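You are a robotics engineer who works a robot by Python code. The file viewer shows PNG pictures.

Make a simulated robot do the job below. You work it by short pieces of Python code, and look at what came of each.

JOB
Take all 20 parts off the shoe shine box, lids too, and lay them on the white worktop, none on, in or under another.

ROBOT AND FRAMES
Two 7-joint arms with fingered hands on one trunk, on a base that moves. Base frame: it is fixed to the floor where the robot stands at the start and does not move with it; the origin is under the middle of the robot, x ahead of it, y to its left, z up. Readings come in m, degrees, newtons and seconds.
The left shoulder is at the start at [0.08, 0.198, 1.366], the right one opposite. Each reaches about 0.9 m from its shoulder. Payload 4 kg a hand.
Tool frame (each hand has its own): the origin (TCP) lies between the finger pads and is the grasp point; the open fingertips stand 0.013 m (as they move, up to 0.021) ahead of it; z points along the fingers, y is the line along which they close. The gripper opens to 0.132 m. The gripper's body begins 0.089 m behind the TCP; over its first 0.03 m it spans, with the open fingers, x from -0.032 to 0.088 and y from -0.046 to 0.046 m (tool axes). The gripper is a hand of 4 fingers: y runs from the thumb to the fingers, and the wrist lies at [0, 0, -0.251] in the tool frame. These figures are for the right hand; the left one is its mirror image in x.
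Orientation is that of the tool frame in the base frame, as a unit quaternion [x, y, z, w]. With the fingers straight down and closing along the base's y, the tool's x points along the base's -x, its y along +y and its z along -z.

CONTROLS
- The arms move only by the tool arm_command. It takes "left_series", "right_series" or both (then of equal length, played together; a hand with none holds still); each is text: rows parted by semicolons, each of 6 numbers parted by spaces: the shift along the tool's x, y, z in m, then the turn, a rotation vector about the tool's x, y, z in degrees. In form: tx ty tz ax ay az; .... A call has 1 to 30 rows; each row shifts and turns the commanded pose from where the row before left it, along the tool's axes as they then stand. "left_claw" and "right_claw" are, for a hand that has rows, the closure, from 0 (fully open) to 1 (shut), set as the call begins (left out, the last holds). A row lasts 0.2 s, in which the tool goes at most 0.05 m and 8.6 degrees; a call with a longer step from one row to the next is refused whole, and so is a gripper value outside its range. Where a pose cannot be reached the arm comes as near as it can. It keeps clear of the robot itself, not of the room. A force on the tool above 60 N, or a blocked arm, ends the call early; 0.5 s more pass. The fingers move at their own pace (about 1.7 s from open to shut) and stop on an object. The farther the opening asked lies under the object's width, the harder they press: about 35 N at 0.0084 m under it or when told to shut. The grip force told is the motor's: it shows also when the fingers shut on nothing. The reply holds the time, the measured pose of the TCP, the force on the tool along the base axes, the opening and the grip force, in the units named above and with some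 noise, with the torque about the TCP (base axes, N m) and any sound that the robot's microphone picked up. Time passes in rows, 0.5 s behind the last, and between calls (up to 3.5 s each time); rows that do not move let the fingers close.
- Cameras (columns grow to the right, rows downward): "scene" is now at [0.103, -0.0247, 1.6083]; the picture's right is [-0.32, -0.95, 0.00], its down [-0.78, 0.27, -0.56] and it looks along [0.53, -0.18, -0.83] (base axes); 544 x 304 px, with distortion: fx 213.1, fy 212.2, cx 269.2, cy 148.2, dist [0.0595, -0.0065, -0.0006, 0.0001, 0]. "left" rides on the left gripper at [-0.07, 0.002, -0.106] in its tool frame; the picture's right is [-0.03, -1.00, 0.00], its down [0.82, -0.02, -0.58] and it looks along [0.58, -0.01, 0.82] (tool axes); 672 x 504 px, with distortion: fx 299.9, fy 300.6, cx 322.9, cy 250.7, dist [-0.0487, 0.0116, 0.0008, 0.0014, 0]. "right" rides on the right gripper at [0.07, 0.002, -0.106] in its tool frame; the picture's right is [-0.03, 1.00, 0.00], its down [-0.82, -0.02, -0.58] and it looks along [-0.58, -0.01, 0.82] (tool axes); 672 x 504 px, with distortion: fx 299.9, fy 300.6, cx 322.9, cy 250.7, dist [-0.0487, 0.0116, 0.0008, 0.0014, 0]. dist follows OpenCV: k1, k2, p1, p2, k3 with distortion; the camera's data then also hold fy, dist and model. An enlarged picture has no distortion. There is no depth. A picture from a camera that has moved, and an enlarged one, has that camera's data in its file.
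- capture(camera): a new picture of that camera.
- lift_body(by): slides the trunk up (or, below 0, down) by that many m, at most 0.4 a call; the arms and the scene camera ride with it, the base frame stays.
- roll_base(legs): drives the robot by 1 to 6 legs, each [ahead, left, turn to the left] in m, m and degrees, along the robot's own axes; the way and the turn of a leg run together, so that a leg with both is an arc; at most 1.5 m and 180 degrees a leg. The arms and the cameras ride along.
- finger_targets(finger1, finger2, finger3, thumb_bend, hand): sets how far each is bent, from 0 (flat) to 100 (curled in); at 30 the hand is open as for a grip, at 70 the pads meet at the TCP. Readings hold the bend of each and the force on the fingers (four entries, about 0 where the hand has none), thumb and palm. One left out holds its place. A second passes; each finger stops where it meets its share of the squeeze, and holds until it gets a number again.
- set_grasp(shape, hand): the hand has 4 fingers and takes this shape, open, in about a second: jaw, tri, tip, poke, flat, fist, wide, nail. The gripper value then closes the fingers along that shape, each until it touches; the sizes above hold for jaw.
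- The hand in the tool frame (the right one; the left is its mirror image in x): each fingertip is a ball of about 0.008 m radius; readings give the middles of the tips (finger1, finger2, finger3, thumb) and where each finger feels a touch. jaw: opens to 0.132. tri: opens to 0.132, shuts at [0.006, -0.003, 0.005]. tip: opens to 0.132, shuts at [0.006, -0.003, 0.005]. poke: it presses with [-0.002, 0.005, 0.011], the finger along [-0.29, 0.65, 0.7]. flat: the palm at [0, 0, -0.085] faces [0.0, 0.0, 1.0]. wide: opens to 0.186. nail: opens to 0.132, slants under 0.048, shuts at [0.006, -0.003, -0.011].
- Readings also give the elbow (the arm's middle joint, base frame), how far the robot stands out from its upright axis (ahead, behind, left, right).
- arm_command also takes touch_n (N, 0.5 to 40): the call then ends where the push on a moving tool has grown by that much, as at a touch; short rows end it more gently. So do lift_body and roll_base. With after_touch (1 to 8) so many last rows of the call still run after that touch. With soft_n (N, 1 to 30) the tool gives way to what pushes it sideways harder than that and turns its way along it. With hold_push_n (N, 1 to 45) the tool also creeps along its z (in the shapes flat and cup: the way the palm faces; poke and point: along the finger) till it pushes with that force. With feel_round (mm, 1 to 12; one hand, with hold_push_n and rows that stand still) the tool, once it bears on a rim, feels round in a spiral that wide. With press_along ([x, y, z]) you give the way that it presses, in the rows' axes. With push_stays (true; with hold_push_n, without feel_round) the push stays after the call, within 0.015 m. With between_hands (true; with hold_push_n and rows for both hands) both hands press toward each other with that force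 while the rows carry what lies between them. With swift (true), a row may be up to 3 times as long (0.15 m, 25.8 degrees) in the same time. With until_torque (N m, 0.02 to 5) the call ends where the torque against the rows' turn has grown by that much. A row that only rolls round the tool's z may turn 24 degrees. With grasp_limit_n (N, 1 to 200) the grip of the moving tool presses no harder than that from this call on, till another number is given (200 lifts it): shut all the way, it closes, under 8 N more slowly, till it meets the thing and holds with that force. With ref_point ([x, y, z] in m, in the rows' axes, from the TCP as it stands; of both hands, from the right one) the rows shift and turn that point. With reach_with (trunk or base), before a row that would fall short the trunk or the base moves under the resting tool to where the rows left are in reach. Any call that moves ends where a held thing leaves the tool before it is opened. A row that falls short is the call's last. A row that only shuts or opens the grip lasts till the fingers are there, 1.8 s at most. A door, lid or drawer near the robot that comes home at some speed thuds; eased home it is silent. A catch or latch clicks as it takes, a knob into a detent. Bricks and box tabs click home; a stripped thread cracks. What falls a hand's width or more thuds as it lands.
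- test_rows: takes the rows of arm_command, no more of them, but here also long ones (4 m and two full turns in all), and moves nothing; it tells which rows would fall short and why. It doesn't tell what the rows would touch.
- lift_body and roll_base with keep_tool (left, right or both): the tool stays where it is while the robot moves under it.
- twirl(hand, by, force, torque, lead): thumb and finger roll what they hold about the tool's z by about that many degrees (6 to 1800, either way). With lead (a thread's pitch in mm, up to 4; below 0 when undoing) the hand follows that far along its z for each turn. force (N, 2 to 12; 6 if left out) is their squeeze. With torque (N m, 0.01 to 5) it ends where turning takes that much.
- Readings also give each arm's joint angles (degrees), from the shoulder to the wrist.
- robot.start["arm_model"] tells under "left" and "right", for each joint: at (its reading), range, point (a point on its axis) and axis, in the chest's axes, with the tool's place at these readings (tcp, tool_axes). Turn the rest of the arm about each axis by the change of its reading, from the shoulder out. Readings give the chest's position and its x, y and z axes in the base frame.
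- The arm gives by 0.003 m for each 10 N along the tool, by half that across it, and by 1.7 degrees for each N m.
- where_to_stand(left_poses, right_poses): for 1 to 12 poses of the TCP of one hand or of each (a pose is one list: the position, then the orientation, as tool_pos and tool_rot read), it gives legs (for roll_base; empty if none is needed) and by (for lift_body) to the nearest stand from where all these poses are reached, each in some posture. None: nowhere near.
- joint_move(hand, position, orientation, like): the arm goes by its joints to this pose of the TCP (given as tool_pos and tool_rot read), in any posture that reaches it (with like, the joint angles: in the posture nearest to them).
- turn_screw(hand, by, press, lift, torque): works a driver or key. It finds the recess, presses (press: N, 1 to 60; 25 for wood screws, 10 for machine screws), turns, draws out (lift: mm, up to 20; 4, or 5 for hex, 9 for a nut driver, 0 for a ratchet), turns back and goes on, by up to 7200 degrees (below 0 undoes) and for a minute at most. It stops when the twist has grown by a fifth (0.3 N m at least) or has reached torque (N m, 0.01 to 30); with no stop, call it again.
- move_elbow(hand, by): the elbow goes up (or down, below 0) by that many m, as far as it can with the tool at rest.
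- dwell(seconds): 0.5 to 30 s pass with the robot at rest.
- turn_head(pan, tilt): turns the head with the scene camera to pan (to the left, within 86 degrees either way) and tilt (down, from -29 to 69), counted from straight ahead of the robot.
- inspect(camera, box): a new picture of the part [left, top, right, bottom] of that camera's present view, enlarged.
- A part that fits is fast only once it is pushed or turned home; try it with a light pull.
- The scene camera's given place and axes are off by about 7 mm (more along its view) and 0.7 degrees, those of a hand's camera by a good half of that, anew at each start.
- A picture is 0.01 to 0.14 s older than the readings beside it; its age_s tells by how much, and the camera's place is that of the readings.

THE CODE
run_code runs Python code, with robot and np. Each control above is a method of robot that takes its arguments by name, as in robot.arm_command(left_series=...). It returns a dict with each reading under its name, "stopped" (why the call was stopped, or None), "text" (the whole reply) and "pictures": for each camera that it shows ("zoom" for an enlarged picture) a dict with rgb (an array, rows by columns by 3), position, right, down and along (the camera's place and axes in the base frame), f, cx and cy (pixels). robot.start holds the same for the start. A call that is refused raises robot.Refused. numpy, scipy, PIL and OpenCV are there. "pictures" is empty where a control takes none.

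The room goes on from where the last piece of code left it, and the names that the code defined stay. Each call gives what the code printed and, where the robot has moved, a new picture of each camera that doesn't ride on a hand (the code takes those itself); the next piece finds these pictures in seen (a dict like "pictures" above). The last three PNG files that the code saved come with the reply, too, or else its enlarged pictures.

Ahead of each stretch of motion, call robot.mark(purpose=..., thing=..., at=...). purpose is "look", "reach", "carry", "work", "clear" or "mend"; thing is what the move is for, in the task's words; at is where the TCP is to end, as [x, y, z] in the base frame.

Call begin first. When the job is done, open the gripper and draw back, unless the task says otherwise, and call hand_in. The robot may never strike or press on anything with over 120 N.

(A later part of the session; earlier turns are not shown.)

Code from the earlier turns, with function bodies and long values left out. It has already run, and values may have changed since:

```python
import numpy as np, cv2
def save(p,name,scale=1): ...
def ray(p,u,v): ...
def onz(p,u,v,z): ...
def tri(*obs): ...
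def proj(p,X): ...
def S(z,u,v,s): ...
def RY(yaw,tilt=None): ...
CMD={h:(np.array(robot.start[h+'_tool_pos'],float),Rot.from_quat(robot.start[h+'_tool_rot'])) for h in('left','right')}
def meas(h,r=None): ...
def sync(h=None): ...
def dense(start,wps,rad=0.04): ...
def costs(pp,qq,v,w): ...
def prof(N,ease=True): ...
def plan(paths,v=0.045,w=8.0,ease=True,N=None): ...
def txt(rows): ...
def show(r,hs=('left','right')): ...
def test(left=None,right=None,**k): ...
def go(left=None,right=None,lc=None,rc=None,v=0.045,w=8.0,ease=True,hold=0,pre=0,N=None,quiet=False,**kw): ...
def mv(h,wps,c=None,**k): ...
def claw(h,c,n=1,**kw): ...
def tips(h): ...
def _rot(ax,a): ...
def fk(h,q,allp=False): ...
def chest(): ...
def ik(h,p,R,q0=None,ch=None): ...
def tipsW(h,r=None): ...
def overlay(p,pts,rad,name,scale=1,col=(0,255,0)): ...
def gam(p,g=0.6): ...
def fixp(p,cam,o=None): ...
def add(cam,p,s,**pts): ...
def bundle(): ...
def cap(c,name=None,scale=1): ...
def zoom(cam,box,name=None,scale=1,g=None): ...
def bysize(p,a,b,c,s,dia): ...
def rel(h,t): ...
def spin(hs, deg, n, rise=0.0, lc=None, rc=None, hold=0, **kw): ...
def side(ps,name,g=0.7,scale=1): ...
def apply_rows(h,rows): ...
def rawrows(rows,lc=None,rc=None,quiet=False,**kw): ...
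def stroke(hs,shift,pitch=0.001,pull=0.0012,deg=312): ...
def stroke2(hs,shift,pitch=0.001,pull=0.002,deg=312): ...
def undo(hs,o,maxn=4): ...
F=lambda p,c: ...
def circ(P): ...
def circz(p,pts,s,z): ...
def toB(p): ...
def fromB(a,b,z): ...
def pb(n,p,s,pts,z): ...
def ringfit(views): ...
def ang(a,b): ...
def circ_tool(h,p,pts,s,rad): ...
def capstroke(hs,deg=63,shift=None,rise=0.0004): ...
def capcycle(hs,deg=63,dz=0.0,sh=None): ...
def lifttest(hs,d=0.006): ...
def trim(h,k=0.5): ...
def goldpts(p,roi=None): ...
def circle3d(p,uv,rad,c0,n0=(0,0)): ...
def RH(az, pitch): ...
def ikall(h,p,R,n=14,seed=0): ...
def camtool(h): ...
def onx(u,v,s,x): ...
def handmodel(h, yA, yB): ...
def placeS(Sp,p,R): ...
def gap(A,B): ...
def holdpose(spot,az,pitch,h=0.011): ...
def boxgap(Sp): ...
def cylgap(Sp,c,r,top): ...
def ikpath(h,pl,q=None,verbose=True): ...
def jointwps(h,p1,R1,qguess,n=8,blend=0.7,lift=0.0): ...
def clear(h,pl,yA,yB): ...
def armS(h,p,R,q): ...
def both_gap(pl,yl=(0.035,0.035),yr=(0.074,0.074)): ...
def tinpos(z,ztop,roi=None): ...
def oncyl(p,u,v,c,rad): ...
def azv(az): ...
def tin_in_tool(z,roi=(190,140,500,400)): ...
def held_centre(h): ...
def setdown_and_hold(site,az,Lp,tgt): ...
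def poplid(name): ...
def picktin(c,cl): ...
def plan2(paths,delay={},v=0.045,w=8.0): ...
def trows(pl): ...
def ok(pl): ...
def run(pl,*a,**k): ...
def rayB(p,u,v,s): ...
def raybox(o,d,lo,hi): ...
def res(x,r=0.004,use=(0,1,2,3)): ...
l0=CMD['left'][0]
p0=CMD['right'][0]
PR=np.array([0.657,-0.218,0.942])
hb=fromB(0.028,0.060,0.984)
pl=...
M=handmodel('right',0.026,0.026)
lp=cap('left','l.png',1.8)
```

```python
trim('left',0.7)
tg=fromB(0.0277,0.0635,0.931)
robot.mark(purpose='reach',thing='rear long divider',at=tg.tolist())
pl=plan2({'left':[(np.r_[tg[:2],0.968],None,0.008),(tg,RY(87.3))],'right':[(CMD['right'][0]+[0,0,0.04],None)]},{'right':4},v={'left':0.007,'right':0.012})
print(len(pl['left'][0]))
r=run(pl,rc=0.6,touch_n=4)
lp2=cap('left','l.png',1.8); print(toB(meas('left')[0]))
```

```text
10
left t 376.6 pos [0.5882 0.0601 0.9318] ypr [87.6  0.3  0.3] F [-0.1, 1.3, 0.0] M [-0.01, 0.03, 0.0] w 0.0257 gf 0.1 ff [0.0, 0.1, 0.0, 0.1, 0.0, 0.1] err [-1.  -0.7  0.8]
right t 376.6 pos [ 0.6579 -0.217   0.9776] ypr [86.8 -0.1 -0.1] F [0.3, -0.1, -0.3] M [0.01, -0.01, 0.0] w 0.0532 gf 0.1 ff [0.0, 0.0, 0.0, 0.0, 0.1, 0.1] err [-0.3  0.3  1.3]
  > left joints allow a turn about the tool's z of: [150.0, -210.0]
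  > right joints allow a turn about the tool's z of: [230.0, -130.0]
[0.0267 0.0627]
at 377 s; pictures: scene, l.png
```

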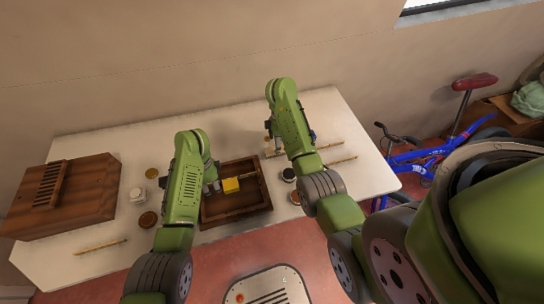

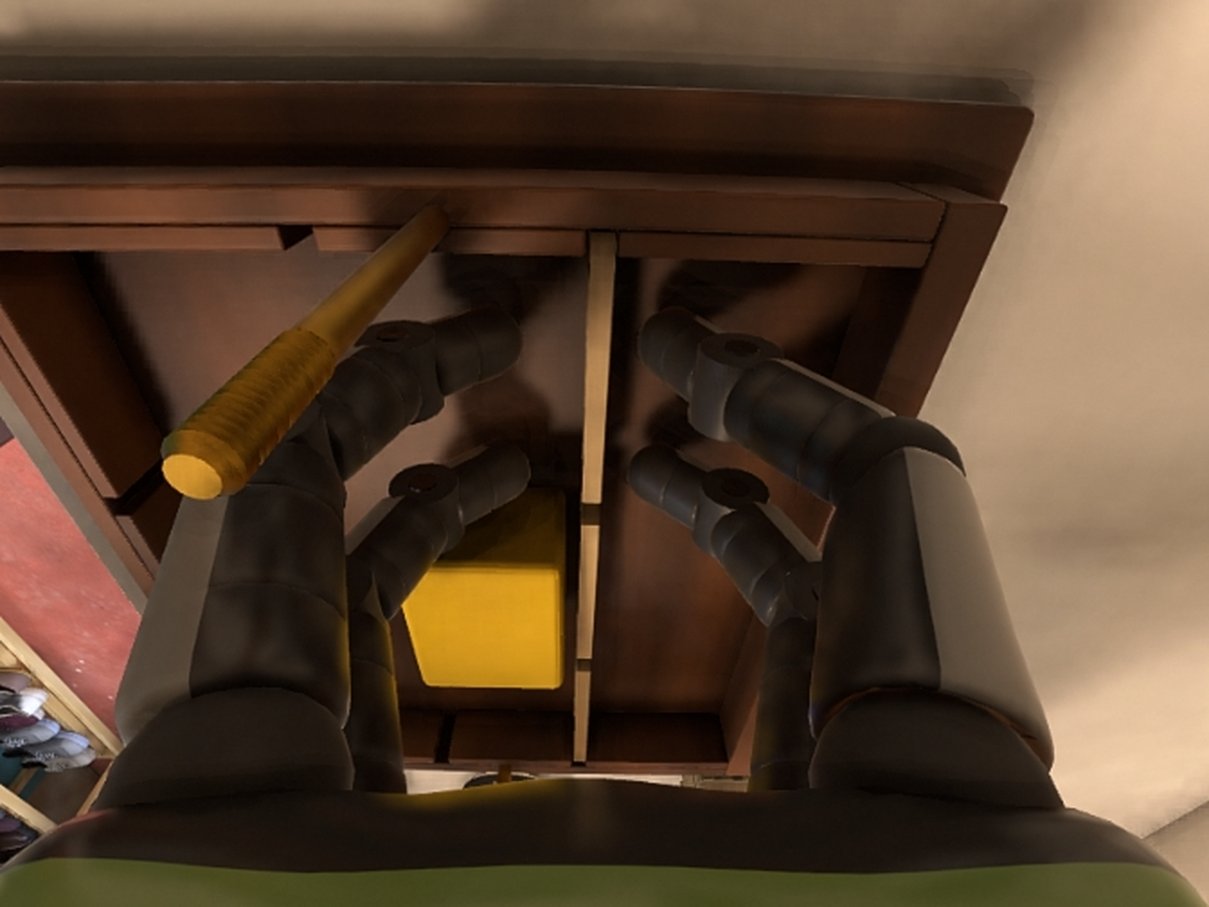

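```python
A=[toB(onz(*S(lp2,*uv,1.8),0.935)) for uv in [(601,233),(592,503),(581,762)]];print(np.round(A,4))
da=np.interp(0.063,[A[1][1],A[0][1]],[A[1][0],A[0][0]])-toB(meas('left')[0])[0];print(da)
da=float(np.clip(da,0,0.003))
rows=np.zeros((3,6));rows[0,1]=-da
r=rawrows({'left':rows},lc=1.0,grasp_limit_n=22)
tg=CMD['left'][0]+[0,0,0.028]
robot.mark(purpose='work',thing='rear long divider',at=tg.tolist())
r=mv('left',[(tg,None)],v=0.005,touch_n=12)
lp3=cap('left','l.png',1.8)
```

```text
[[ 0.0271  0.1068]
 [ 0.0283  0.0413]
 [ 0.0299 -0.0992]]
0.001130904440669378
left t 377.6 pos [0.5883 0.0622 0.9309] ypr [87.4  0.2  0.2] F [2.0, -0.4, 0.7] M [-0.03, -0.01, -0.07] w 0.0021 gf 0.0 ff [0.0, 0.0, 0.0, 0.0, 2.1, 0.1] err [-2.   1.4 -0.1]
  > left_mean force: [0.59, -0.19, 0.03]
  > left_touch: [-, -, -, [-0.0188, -0.005, 0.0059]]
  > right_mean force: [-0.14, 0.03, 0.14]
  > left joints allow a turn about the tool's z of: [150.0, -210.0]
left t 379.2 pos [0.5897 0.0617 0.9587] ypr [87.6  0.2  0.2] F [-0.3, -0.3, -1.1] M [0.02, 0.0, -0.01] w 0.004 gf 21.9 ff [19.5, 19.3, 19.1, 0.1, 19.7, 0.0] err [-0.6  0.9 -0.3]
  > left_touch: [[-0.0179, 0.0009, 0.0041], [0.0176, 0.0008, 0.0038], [0.0186, -0.0036, 0.0031], [-0.0195, -0.0043, 0.0041]]
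  > left joints allow a turn about the tool's z of: [150.0, -210.0]
at 379 s; pictures: scene, l.png
```

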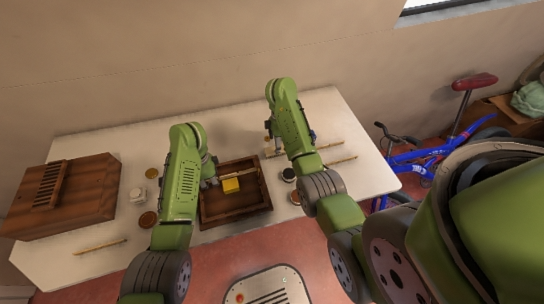

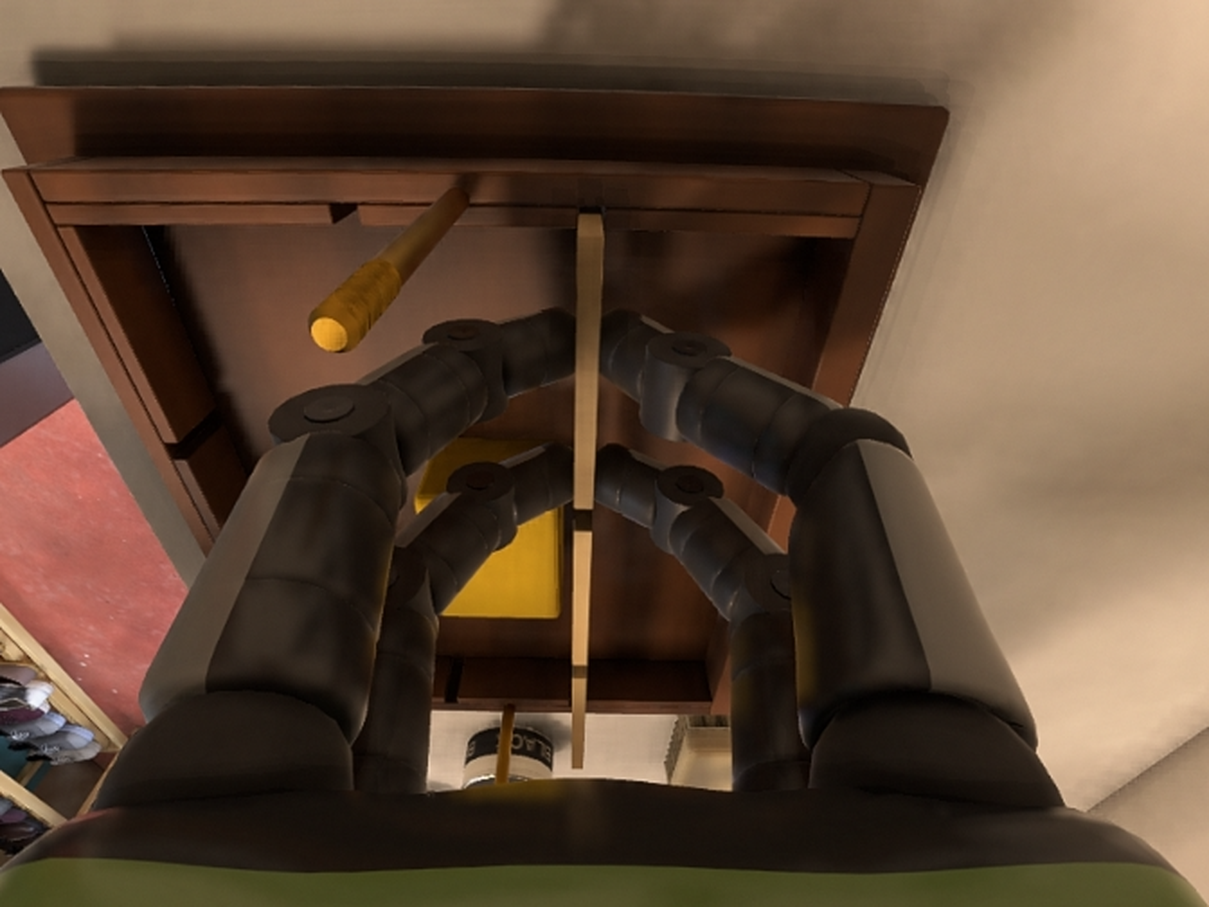

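```python
trim('left',0.4)
l0=CMD['left'][0]
PL=np.array([0.728,0.062,0.9235])
pl=plan2({'left':[(l0+[0.004,0,0.024],None,0.015),(np.r_[PL[:2],0.985],None,0.035),(PL,None)]},v=0.025)
print(len(pl['left'][0]),ok(pl))
M=handmodel('left',0.008,0.008);print([int(1000*boxgap(placeS(M,a,b))) for a,b in zip(*pl['left'][1:])])
M=handmodel('left',0.02,0.02);print('open at end',boxgap(placeS(M,np.r_[PL[:2],0.9165],CMD['left'][1])))
print(pl['left'][1].round(3))
test(left=[(l0+[0.004,0,0.024],None,0.015),(np.r_[PL[:2],0.985],None,0.035),(np.r_[PL[:2],0.912],None)])
```

```text
10 True
[8, 11, 12, 23, 33, 33, 40, 44, 30, 20, 16]
open at end 0.006380179643358101
[[0.59  0.061 0.959]
 [0.592 0.061 0.972]
 [0.61  0.061 0.983]
 [0.634 0.061 0.984]
 [0.657 0.062 0.984]
 [0.681 0.062 0.984]
 [0.704 0.062 0.984]
 [0.724 0.062 0.972]
 [0.728 0.062 0.949]
 [0.728 0.062 0.932]
 [0.728 0.062 0.924]]
rows 7 every row is in reach
left fingertips at the last pose, as now bent (base frame): [[0.721, 0.08, 0.908], [0.72, 0.044, 0.909], [0.735, 0.044, 0.909], [0.737, 0.081, 0.908]]
at 379 s; pictures: scene
```

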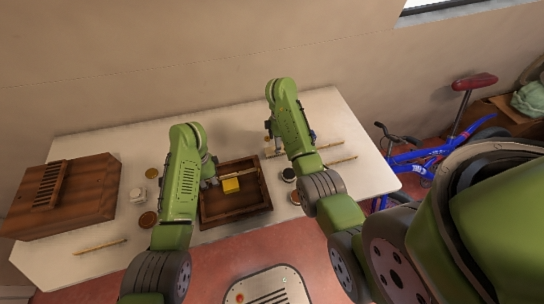

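```python
robot.mark(purpose='carry',thing='rear long divider',at=[0.728,0.062,0.9165])
r=run(pl)
trim('left',0.4)
r=mv('left',[(np.r_[CMD['left'][0][:2],0.9143],None)],v=0.0022,touch_n=3.0,ease=False)
lp=cap('left','l.png',1.4)
```

```text
left t 382.3 pos [0.7266 0.0622 0.9242] ypr [87.6  0.3  0.3] F [-0.4, -0.7, 0.1] M [-0.03, 0.0, -0.04] w 0.004 gf 21.8 ff [19.5, 19.2, 19.2, 0.0, 19.6, 0.0] err [-1.4  0.2  0.7]
  > left_touch: [[-0.0178, 0.0011, 0.0045], [0.0177, 0.0009, 0.0038], [0.0177, -0.0041, 0.0048], [-0.019, -0.0036, 0.0047]]
  > left joints allow a turn about the tool's z of: [150.0, -190.0]
left t 383.6 pos [0.7267 0.0627 0.9169] ypr [87.6  0.2  0.2] F [-0.8, 0.1, 1.3] M [0.09, -0.01, -0.02] w 0.0026 gf 22.0 ff [20.8, 19.3, 19.1, 0.0, 20.5, 0.1] err [-0.7  0.6  2.6]
  > left_touch: [[-0.0178, 0.0006, 0.0048], [0.0184, 0.0009, 0.0035], [0.0183, -0.0041, 0.004], [-0.0183, -0.0038, 0.0044]]
  > left joints allow a turn about the tool's z of: [150.0, -190.0]
at 384 s; pictures: scene, l.png
```

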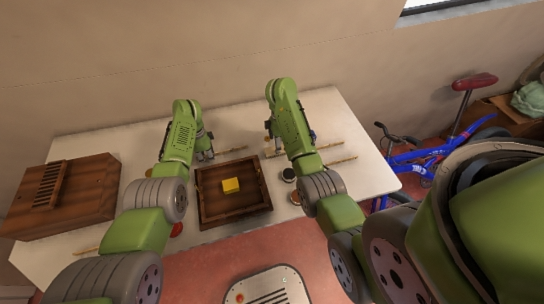

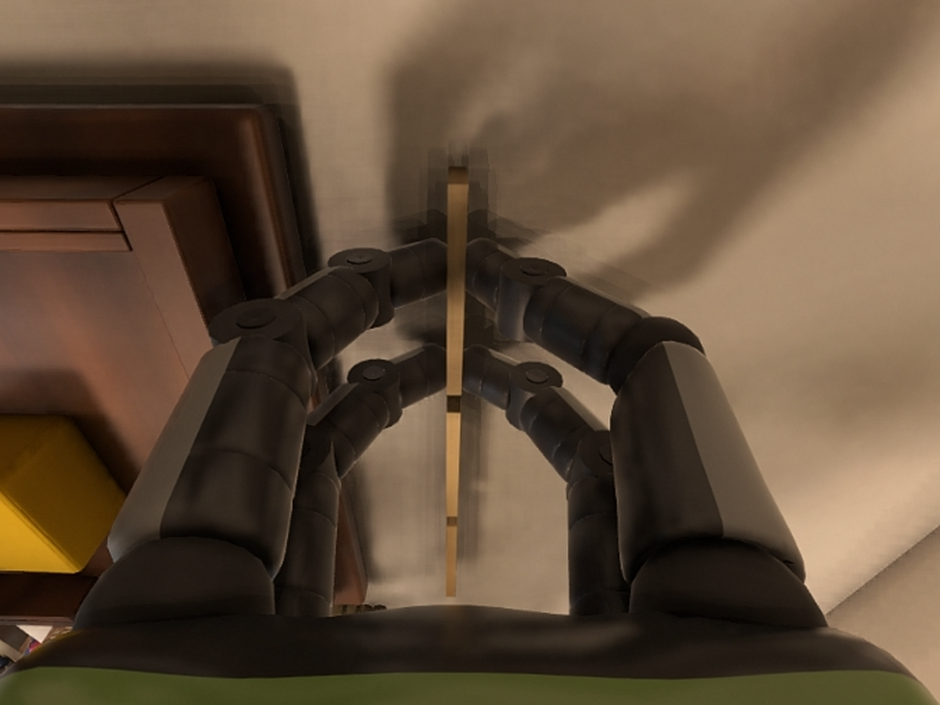

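```python
trim('left',0.3);trim('right',0.4)
l0=CMD['left'][0];p0=CMD['right'][0]
hb=fromB(0.001,0.0015,0.985)
pl=plan2({'left':[(l0+[0,0,0.06],None,0.022),(np.array([0.69,0.17,1.09]),None,0.06),(np.array([0.50,0.33,1.14]),RY(75))],
          'right':[(p0+[-0.006,0.015,0.065],None,0.04),(np.r_[hb[:2],1.047],None,0.04),(hb,RY(86.9))]},{'left':5,'right':9},v={'left':0.035,'right':0.03})
print(len(pl['left'][0]),ok(pl))
clear('left',pl['left'],0.02,0.02);clear('right',pl['right'],0.04,0.04);both_gap(pl,(0.02,0.02),(0.04,0.04))
print(np.c_[pl['left'][1],pl['right'][1]].round(3))
```

```text
TEST: left hand would fall short: row 17, 18, 19, 20 (row 17: joint 3, 6 at its end (1 is at the shoulder); short by 0.03 m and 1.0 degrees; no clear posture reaches the last pose from here; it does with the base -0.1 m ahead and 0.0 to the left; it does with the tool turned by [8.0, -13.0, 0.0] degrees about the base axes; with reach_with the robot looks for a place from which the rows are in reach)
22 False
left box gap 0.0051 table gap 0.0013
right box gap 0.0171 table gap 0.0629
hand/arm gaps mm [159, 159, 159, 159, 159, 159, 158, 160, 175, 196, 215, 230, 234, 232, 228, 224, 221, 219, 217, 212, 212, 215, 217]
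[[ 0.727  0.062  0.915  0.658 -0.217  0.977]
 [ 0.727  0.062  0.915  0.658 -0.217  0.977]
 [ 0.727  0.062  0.915  0.658 -0.217  0.977]
 [ 0.727  0.062  0.915  0.658 -0.217  0.977]
 [ 0.727  0.062  0.915  0.658 -0.217  0.977]
 [ 0.727  0.062  0.915  0.658 -0.217  0.977]
 [ 0.727  0.062  0.934  0.658 -0.217  0.977]
 [ 0.727  0.064  0.968  0.658 -0.217  0.977]
 [ 0.72   0.082  0.996  0.658 -0.217  0.977]
 [ 0.713  0.105  1.02   0.658 -0.217  0.977]
 [ 0.705  0.128  1.045  0.657 -0.214  0.992]
 [ 0.694  0.151  1.068  0.654 -0.207  1.019]
 [ 0.678  0.175  1.086  0.646 -0.188  1.038]
 [ 0.656  0.198  1.098  0.634 -0.163  1.043]
 [ 0.631  0.22   1.106  0.622 -0.138  1.043]
 [ 0.605  0.241  1.112  0.611 -0.112  1.044]
 [ 0.58   0.263  1.119  0.599 -0.086  1.045]
 [ 0.554  0.285  1.126  0.587 -0.061  1.045]
 [ 0.528  0.306  1.133  0.575 -0.035  1.046]
 [ 0.509  0.322  1.138  0.564 -0.01   1.04 ]
 [ 0.5    0.33   1.14   0.559  0.     1.016]
 [ 0.5    0.33   1.14   0.559  0.     0.995]
 [ 0.5    0.33   1.14   0.559  0.     0.985]]
at 384 s; pictures: scene
```

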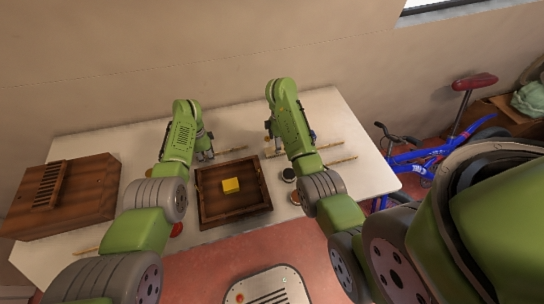

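```python
for end,tl in [((0.54,0.32,1.12),[8,-25,0]),((0.56,0.32,1.10),[8,-20,0]),((0.58,0.30,1.10),[8,-20,0])]:
    pl=plan2({'left':[(l0+[0,0,0.06],None,0.022),(np.array([0.69,0.17,1.08]),None,0.06),(np.array(end),RY(87,tl))],
          'right':[(p0+[-0.006,0.015,0.065],None,0.04),(np.r_[hb[:2],1.047],None,0.04),(hb,RY(86.9))]},{'left':5,'right':8},v={'left':0.035,'right':0.03})
    g=ok(pl);print(end,len(pl['left'][0]),g)
    if g: break
clear('left',pl['left'],0.02,0.02);clear('right',pl['right'],0.04,0.04);both_gap(pl,(0.02,0.02),(0.04,0.04))
```

```text
(0.54, 0.32, 1.12) 21 True
left box gap 0.0051 table gap 0.0013
right box gap 0.0171 table gap 0.0629
hand/arm gaps mm [159, 159, 159, 159, 159, 159, 158, 159, 175, 193, 209, 214, 211, 203, 195, 190, 187, 187, 182, 183, 187, 189]
at 384 s; pictures: scene
```

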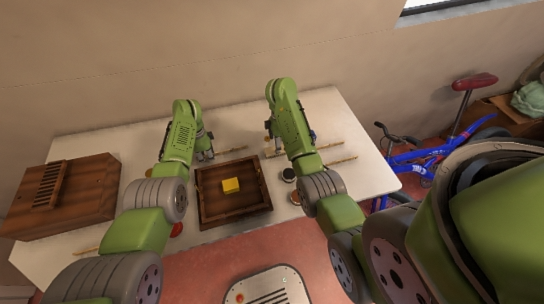

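```python
robot.mark(purpose='reach',thing='sponge',at=hb.tolist())
r=run(pl,lc=0.82,rc=0.53)
rp=cap('right','r.png',1.8)
```

```text
left t 389.7 pos [0.5418 0.3202 1.1172] ypr [ 89.   -8.4 -24.6] F [-0.1, 0.1, 0.0] M [-0.01, 0.03, -0.02] w 0.0245 gf 0.0 ff [0.0, 0.0, 0.1, 0.0, 0.0, 0.0] err [ 1.8  0.2 -2.8]
right t 389.7 pos [0.5573 0.     0.9849] ypr [86.8  0.   0. ] F [0.8, -0.4, -0.1] M [0.0, 0.01, -0.02] w 0.0617 gf 0.1 ff [0.1, 0.0, 0.0, 0.0, 0.1, 0.0] err [-1.9 -0.3 -0.1]
  > left joints allow a turn about the tool's z of: [10.0, -260.0]
  > right joints allow a turn about the tool's z of: [210.0, -160.0]
at 390 s; pictures: scene, r.png
```

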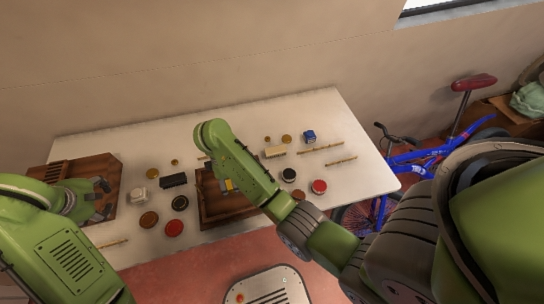

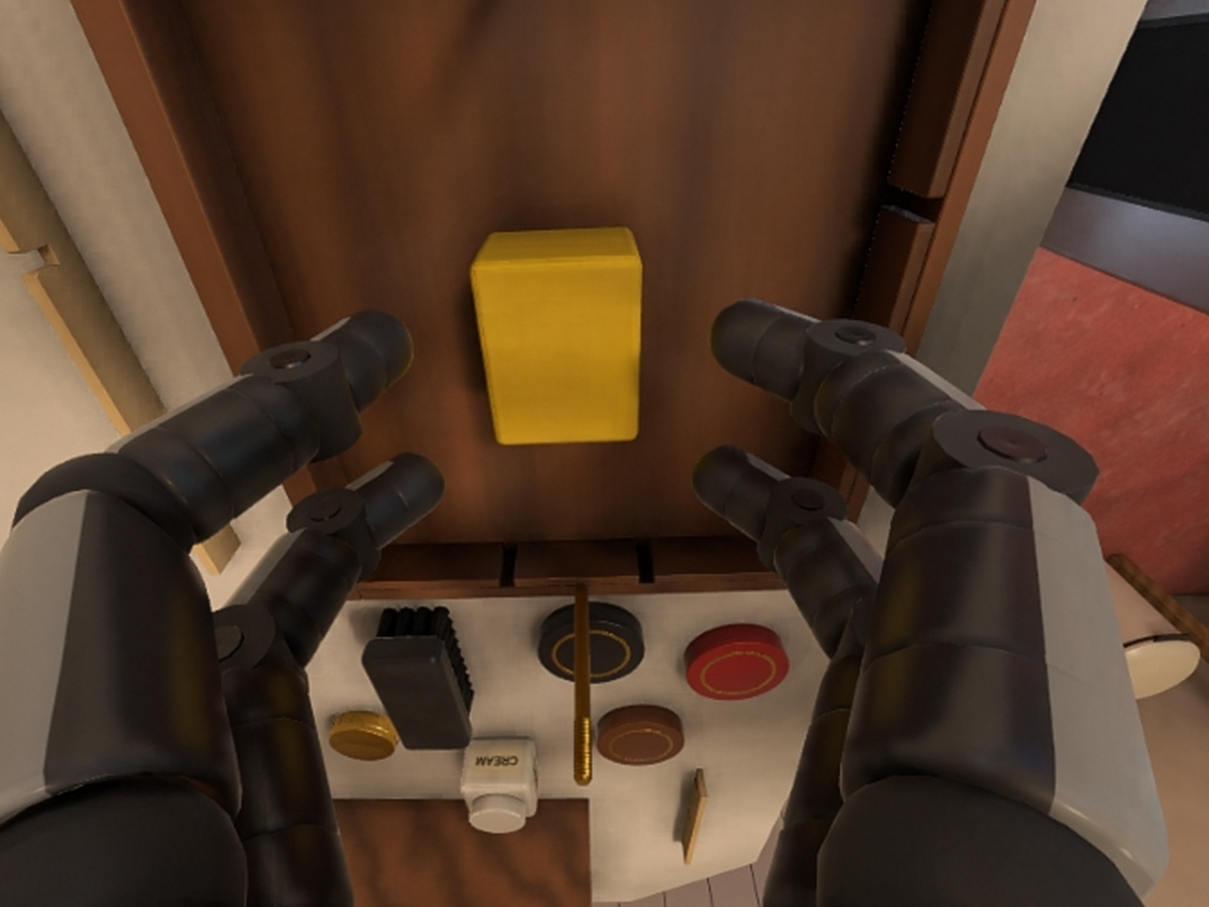

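```python
C=np.array([toB(onz(*S(rp,*uv,1.8),0.9455)) for uv in [(471,268),(642,263),(497,443),(637,440)]]);print(C.round(4));c=C.mean(0)
trim('right',0.6)
tg=fromB(c[0],c[1],0.940)
robot.mark(purpose='reach',thing='sponge',at=tg.tolist())
r=mv('right',[(np.r_[tg[:2],0.97],None,0.008),(tg,None)],v=0.008,touch_n=4)
if not r['stopped']:
    r=rawrows({'right':np.zeros((4,6))},rc=1.0,grasp_limit_n=10)
rp2=cap('right','r.png',1.4)
```

```text
[[ 0.024  -0.0254]
 [-0.0193 -0.0255]
 [ 0.0235  0.0284]
 [-0.0198  0.0283]]
right t 392.0 pos [ 0.5601 -0.0004  0.9399] ypr [86.8  0.   0. ] F [-0.5, 0.5, -0.6] M [0.02, 0.0, -0.02] w 0.0617 gf 0.0 ff [0.1, 0.0, 0.0, 0.0, 0.0, 0.1] err [-0.2 -0.6 -0.1]
  > right joints allow a turn about the tool's z of: [190.0, -160.0]
right t 394.5 pos [ 0.5602 -0.0002  0.9399] ypr [86.8 -0.  -0.2] F [0.8, 0.0, 1.6] M [0.0, -0.02, 0.02] w 0.0403 gf 10.4 ff [8.1, 8.5, 8.8, 0.0, 7.7, 0.0] err [-0.1 -0.4 -0.1]
  > left_mean force: [0.0, 0.21, 0.08]
  > right_mean force: [-0.07, 0.05, 0.07]
  > right_touch: [[0.0175, 0.0221, 0.0047], [-0.0181, 0.022, 0.0044], [-0.018, -0.0221, 0.0054], [0.0188, -0.0221, 0.0045]]
  > right joints allow a turn about the tool's z of: [190.0, -160.0]
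at 395 s; pictures: scene, r.png
```

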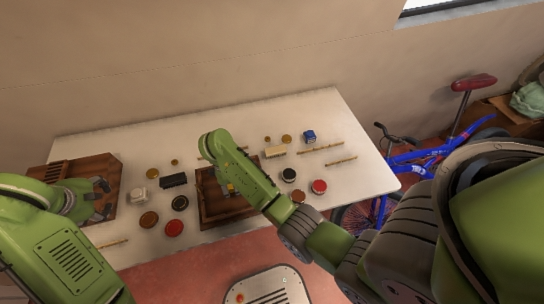

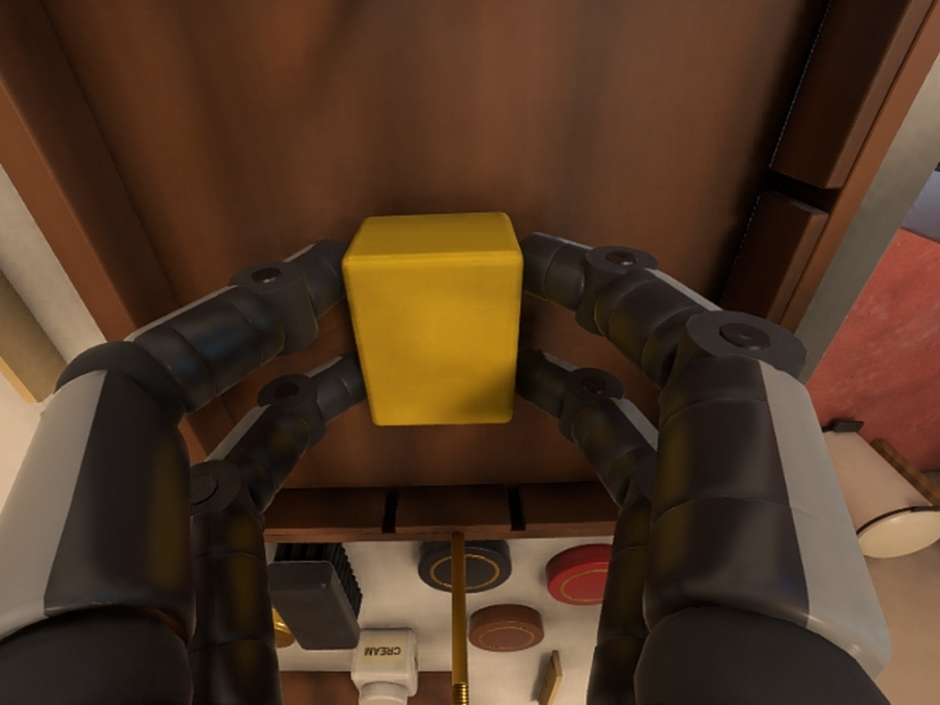

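```python
zs=zoom('scene',[255,120,365,210],'zs.png',2,0.8)
im=zs['rgb'].copy()
PR=np.array([0.553,-0.313,0.932])
for dx,dy in [(-.021,-.028),(.021,-.028),(.021,.028),(-.021,.028),(-0.045,0.018),(-0.045,-0.018),(0.045,0.018),(0.045,-0.018)]:
    u,v=proj(zs,[PR[0]+dx,PR[1]+dy,0.9]);cv2.circle(im,(int(u),int(v)),2,(0,255,0),-1)
save({'rgb':im},'zs.png',2)
p0=CMD['right'][0]
pl=plan2({'right':[(np.r_[p0[:2],1.058],None,0.05),(np.array([0.562,-0.17,1.058]),None,0.04),(np.r_[PR[:2],1.01],None,0.05),(PR,None)]},v=0.04)
print(len(pl['right'][0]),ok(pl));clear('right',pl['right'],0.028,0.028);print(pl['right'][1].round(3))
```

```text
14 True
right box gap -0.0088 table gap 0.0182
[[ 0.56   0.     0.94 ]
 [ 0.56   0.     0.961]
 [ 0.56   0.     1.   ]
 [ 0.56  -0.006  1.037]
 [ 0.561 -0.037  1.057]
 [ 0.561 -0.076  1.058]
 [ 0.561 -0.114  1.058]
 [ 0.562 -0.153  1.057]
 [ 0.561 -0.191  1.05 ]
 [ 0.558 -0.227  1.039]
 [ 0.556 -0.264  1.027]
 [ 0.554 -0.297  1.008]
 [ 0.553 -0.313  0.974]
 [ 0.553 -0.313  0.945]
 [ 0.553 -0.313  0.932]]
at 395 s; pictures: scene, zs.png
```

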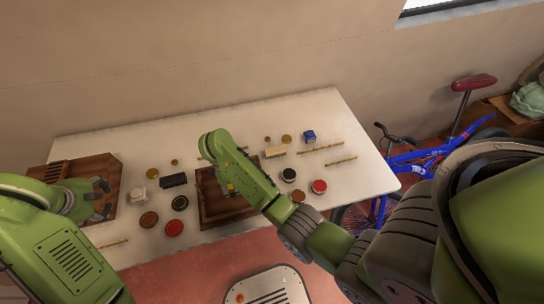

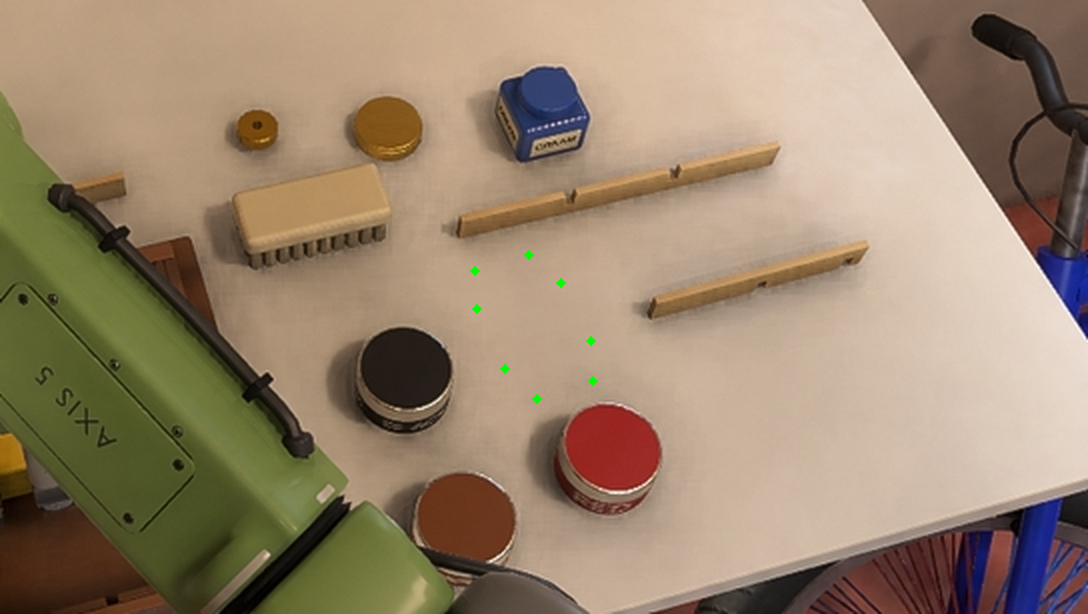

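```python
PR=np.array([0.556,-0.313,0.932])
pl=plan2({'right':[(np.r_[p0[:2],1.058],None,0.05),(np.array([0.562,-0.17,1.058]),None,0.04),(np.r_[PR[:2],1.01],None,0.05),(PR,None)]},v=0.04)
robot.mark(purpose='carry',thing='sponge',at=[0.556,-0.313,0.9255])
r=run(pl)
if not r['stopped']:
    trim('right',0.4)
    r=mv('right',[(np.r_[CMD['right'][0][:2],0.9228],None)],v=0.0025,touch_n=2.2,ease=False)
rp=cap('right','r.png',1.4)
```

```text
right t 398.2 pos [ 0.5565 -0.3153  0.9309] ypr [86.8  0.   0. ] F [-1.1, 0.4, -0.8] M [0.01, -0.01, 0.03] w 0.0404 gf 10.0 ff [8.3, 8.6, 8.4, 0.0, 8.4, 0.0] err [ 0.5 -2.3 -1.1]
  > right_touch: [[0.0173, 0.0219, 0.0042], [-0.0176, 0.0223, 0.005], [-0.0184, -0.0217, 0.0047], [0.019, -0.0224, 0.005]]
  > right joints allow a turn about the tool's z of: [240.0, -120.0]
STOPPED: stopped in row 4 (right hand): the force on the tool changed by as much as was asked; the commanded pose now lies on the row's line, as far along as the tool got
right t 399.6 pos [ 0.5577 -0.3132  0.9273] ypr [86.8 -0.1 -0.1] F [-1.0, 0.8, 0.0] M [-0.03, 0.01, -0.01] w 0.0416 gf 9.8 ff [8.8, 8.7, 9.1, 0.0, 8.5, 0.1] err [1.5 0.7 4.5]
  > right_touch: [[0.0181, 0.0219, 0.0053], [-0.0183, 0.0216, 0.0053], [-0.0179, -0.0211, 0.005], [0.019, -0.0219, 0.0035]]
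  > right joints allow a turn about the tool's z of: [240.0, -120.0]
  > stopped in row 4 (right hand): the force on the tool changed by as much as was asked; the commanded pose now lies on the row's line, as far along as the tool got
at 400 s; pictures: scene, r.png
```

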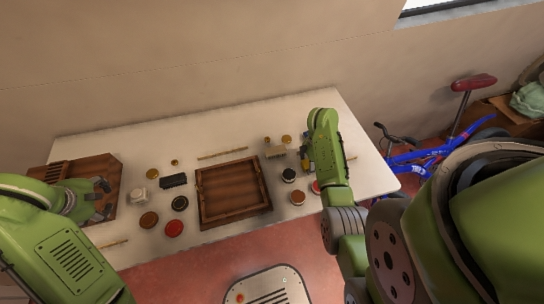

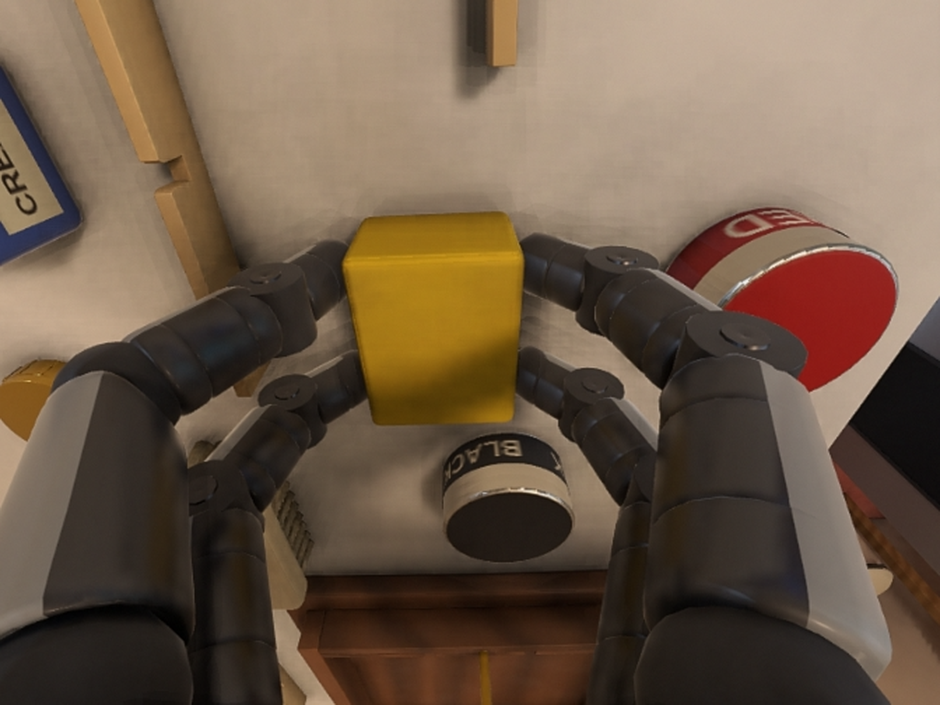

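```python
p0=CMD['right'][0]
for end in [(0.55,-0.38,1.13),(0.57,-0.40,1.13),(0.58,-0.42,1.12)]:
    pl=plan2({'right':[(p0+[0,0,0.075],None,0.025),(np.array(end),RY(87,[-8,-25,0]))]},{'right':3},v=0.03)
    g=ok(pl);print(end,g,len(pl['right'][0]))
    if g: break
print(pl['right'][1].round(3))
if g:
    rows=pl['right'][0].copy();k=int(np.argmax(pl['right'][1][:,2]>0.985));print(k)
    rows[0,2]+=0.001
    robot.mark(purpose='clear',thing='sponge',at=list(end))
    r=rawrows({'right':rows[:k]},rc=0.59)
    if not r['stopped']:
        rr=np.vstack([rows[k:],np.zeros((max(0,7-len(rows[k:])),6))])
        r=rawrows({'right':rr,'left':np.zeros_like(rr)},lc=0.0,rc=0.0)
sp=cap('scene','s.png',2)
```

```text
(0.55, -0.38, 1.13) True 12
[[ 0.558 -0.313  0.927]
 [ 0.558 -0.313  0.927]
 [ 0.558 -0.313  0.927]
 [ 0.558 -0.313  0.927]
 [ 0.558 -0.313  0.943]
 [ 0.558 -0.313  0.972]
 [ 0.557 -0.316  1.   ]
 [ 0.556 -0.326  1.026]
 [ 0.555 -0.339  1.052]
 [ 0.553 -0.352  1.077]
 [ 0.552 -0.365  1.102]
 [ 0.551 -0.375  1.121]
 [ 0.55  -0.38   1.13 ]]
6
right t 401.9 pos [ 0.5564 -0.3161  0.998 ] ypr [86.8 -0.1 -0.1] F [-0.3, -0.2, -0.3] M [-0.02, 0.02, -0.01] w 0.0538 gf 0.1 ff [0.0, 0.1, 0.0, 0.0, 0.0, 0.1] err [-1.  -0.4 -0.9]
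  > right joints allow a turn about the tool's z of: [260.0, -110.0]
right t 404.3 pos [ 0.5495 -0.3812  1.1289] ypr [ 85.9   6.7 -25.3] F [-1.4, 1.1, -0.5] M [0.03, 0.0, -0.01] w 0.1319 gf 0.1 ff [0.0, 0.0, 0.0, 0.0, 0.1, 0.0] err [-0.5 -1.2 -0.1]
left t 404.3 pos [0.5397 0.3209 1.1176] ypr [ 89.   -8.4 -24.6] F [-0.6, 0.4, 0.5] M [0.03, 0.02, -0.01] w 0.132 gf 0.0 ff [0.0, 0.1, 0.0, 0.0, 0.0, 0.1] err [-0.3  0.9 -2.4]
  > left joints allow a turn about the tool's z of: [10.0, -260.0]
  > right joints allow a turn about the tool's z of: [270.0, -30.0]
at 404 s; pictures: scene, s.png
```

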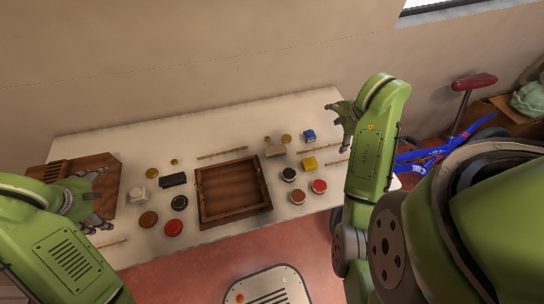

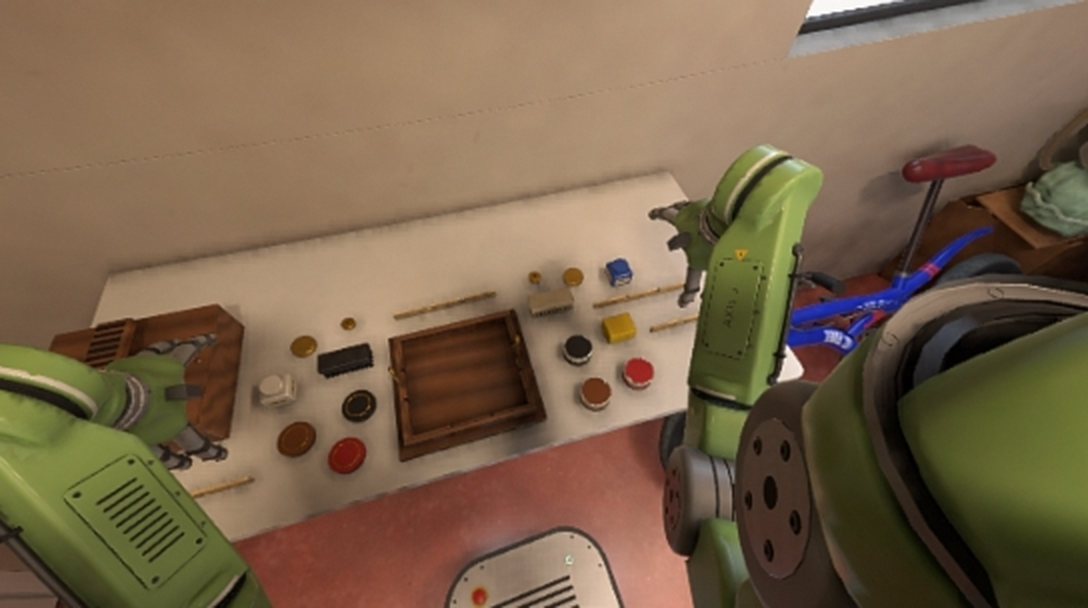

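```python
z1=zoom('scene',[70,135,230,260],None);z2=zoom('scene',[185,115,365,235],None)
save(gam(z1,0.8),'z1.png',2);save(gam(z2,0.8),'z2.png',2)
side([cap('left'),cap('right')],'hands.png',0.8)
```

```text
at 404 s; pictures: z1.png, z2.png, hands.png
```

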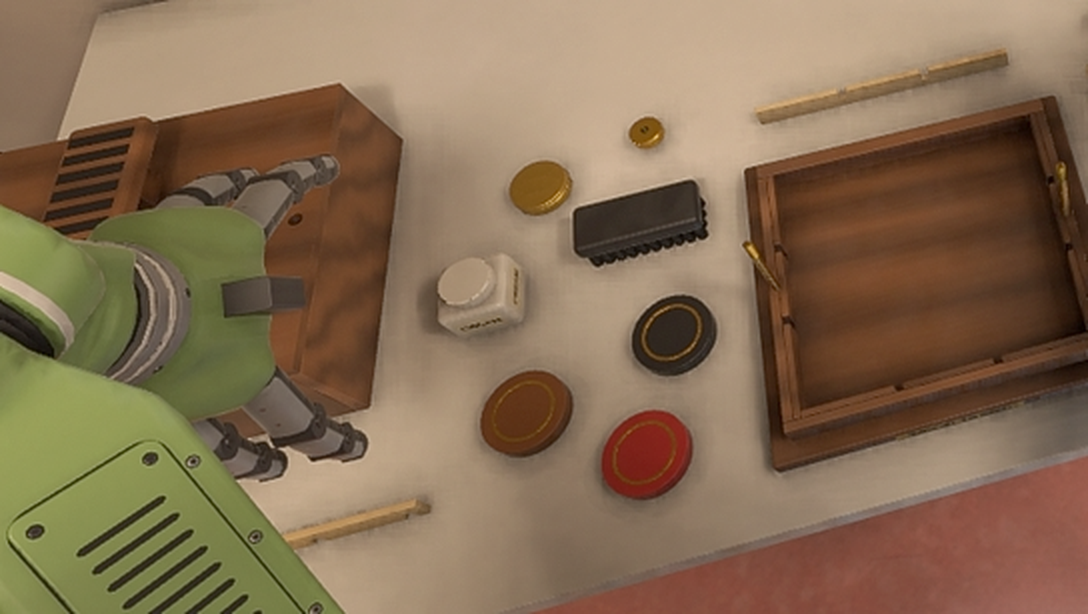

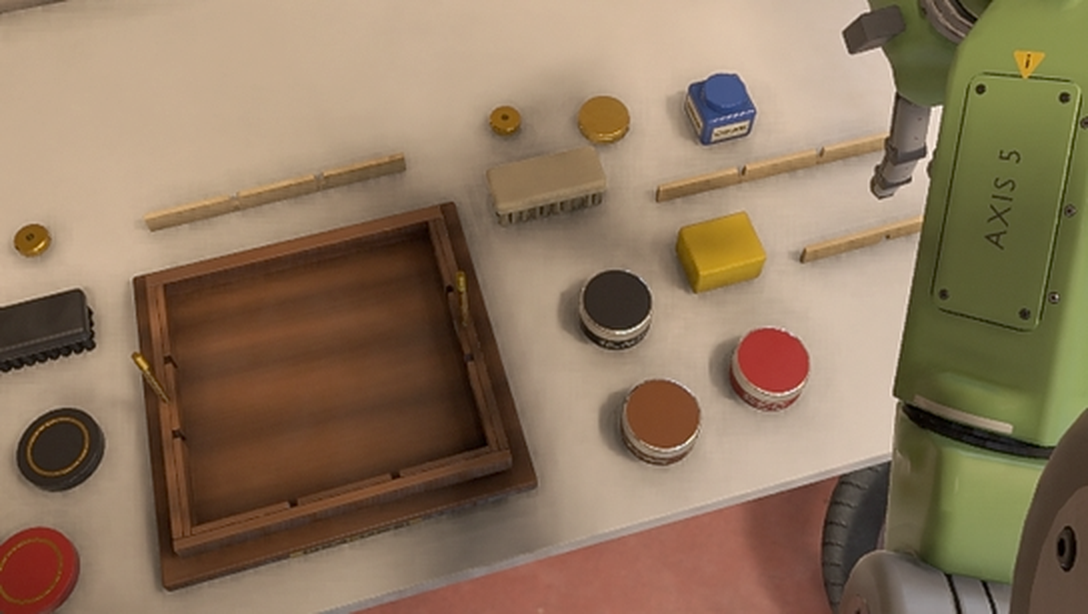

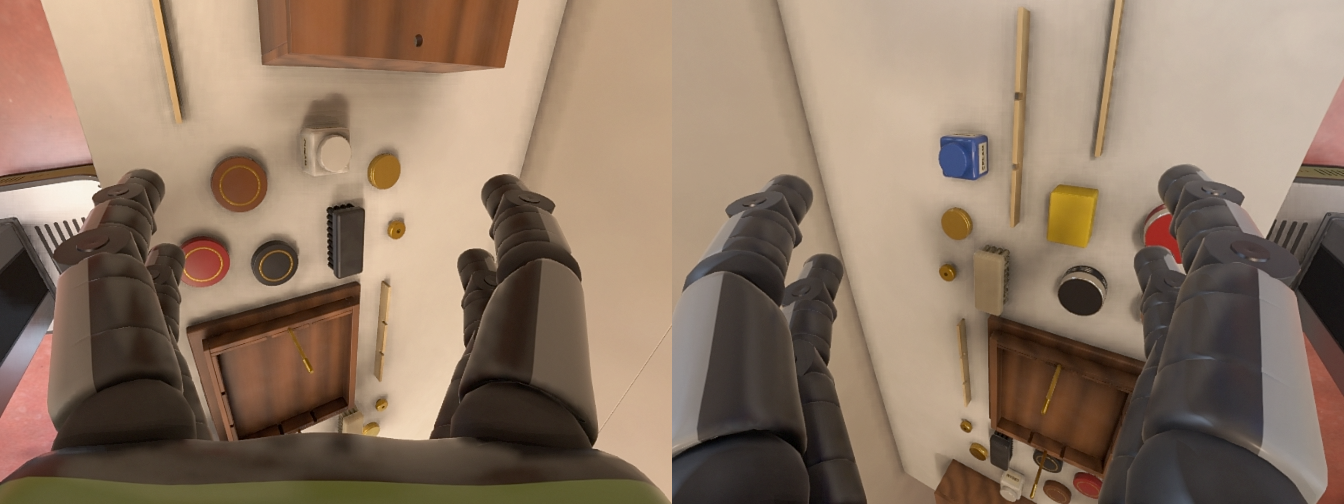

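Request:
hand_in()

```text
Handed in.
```

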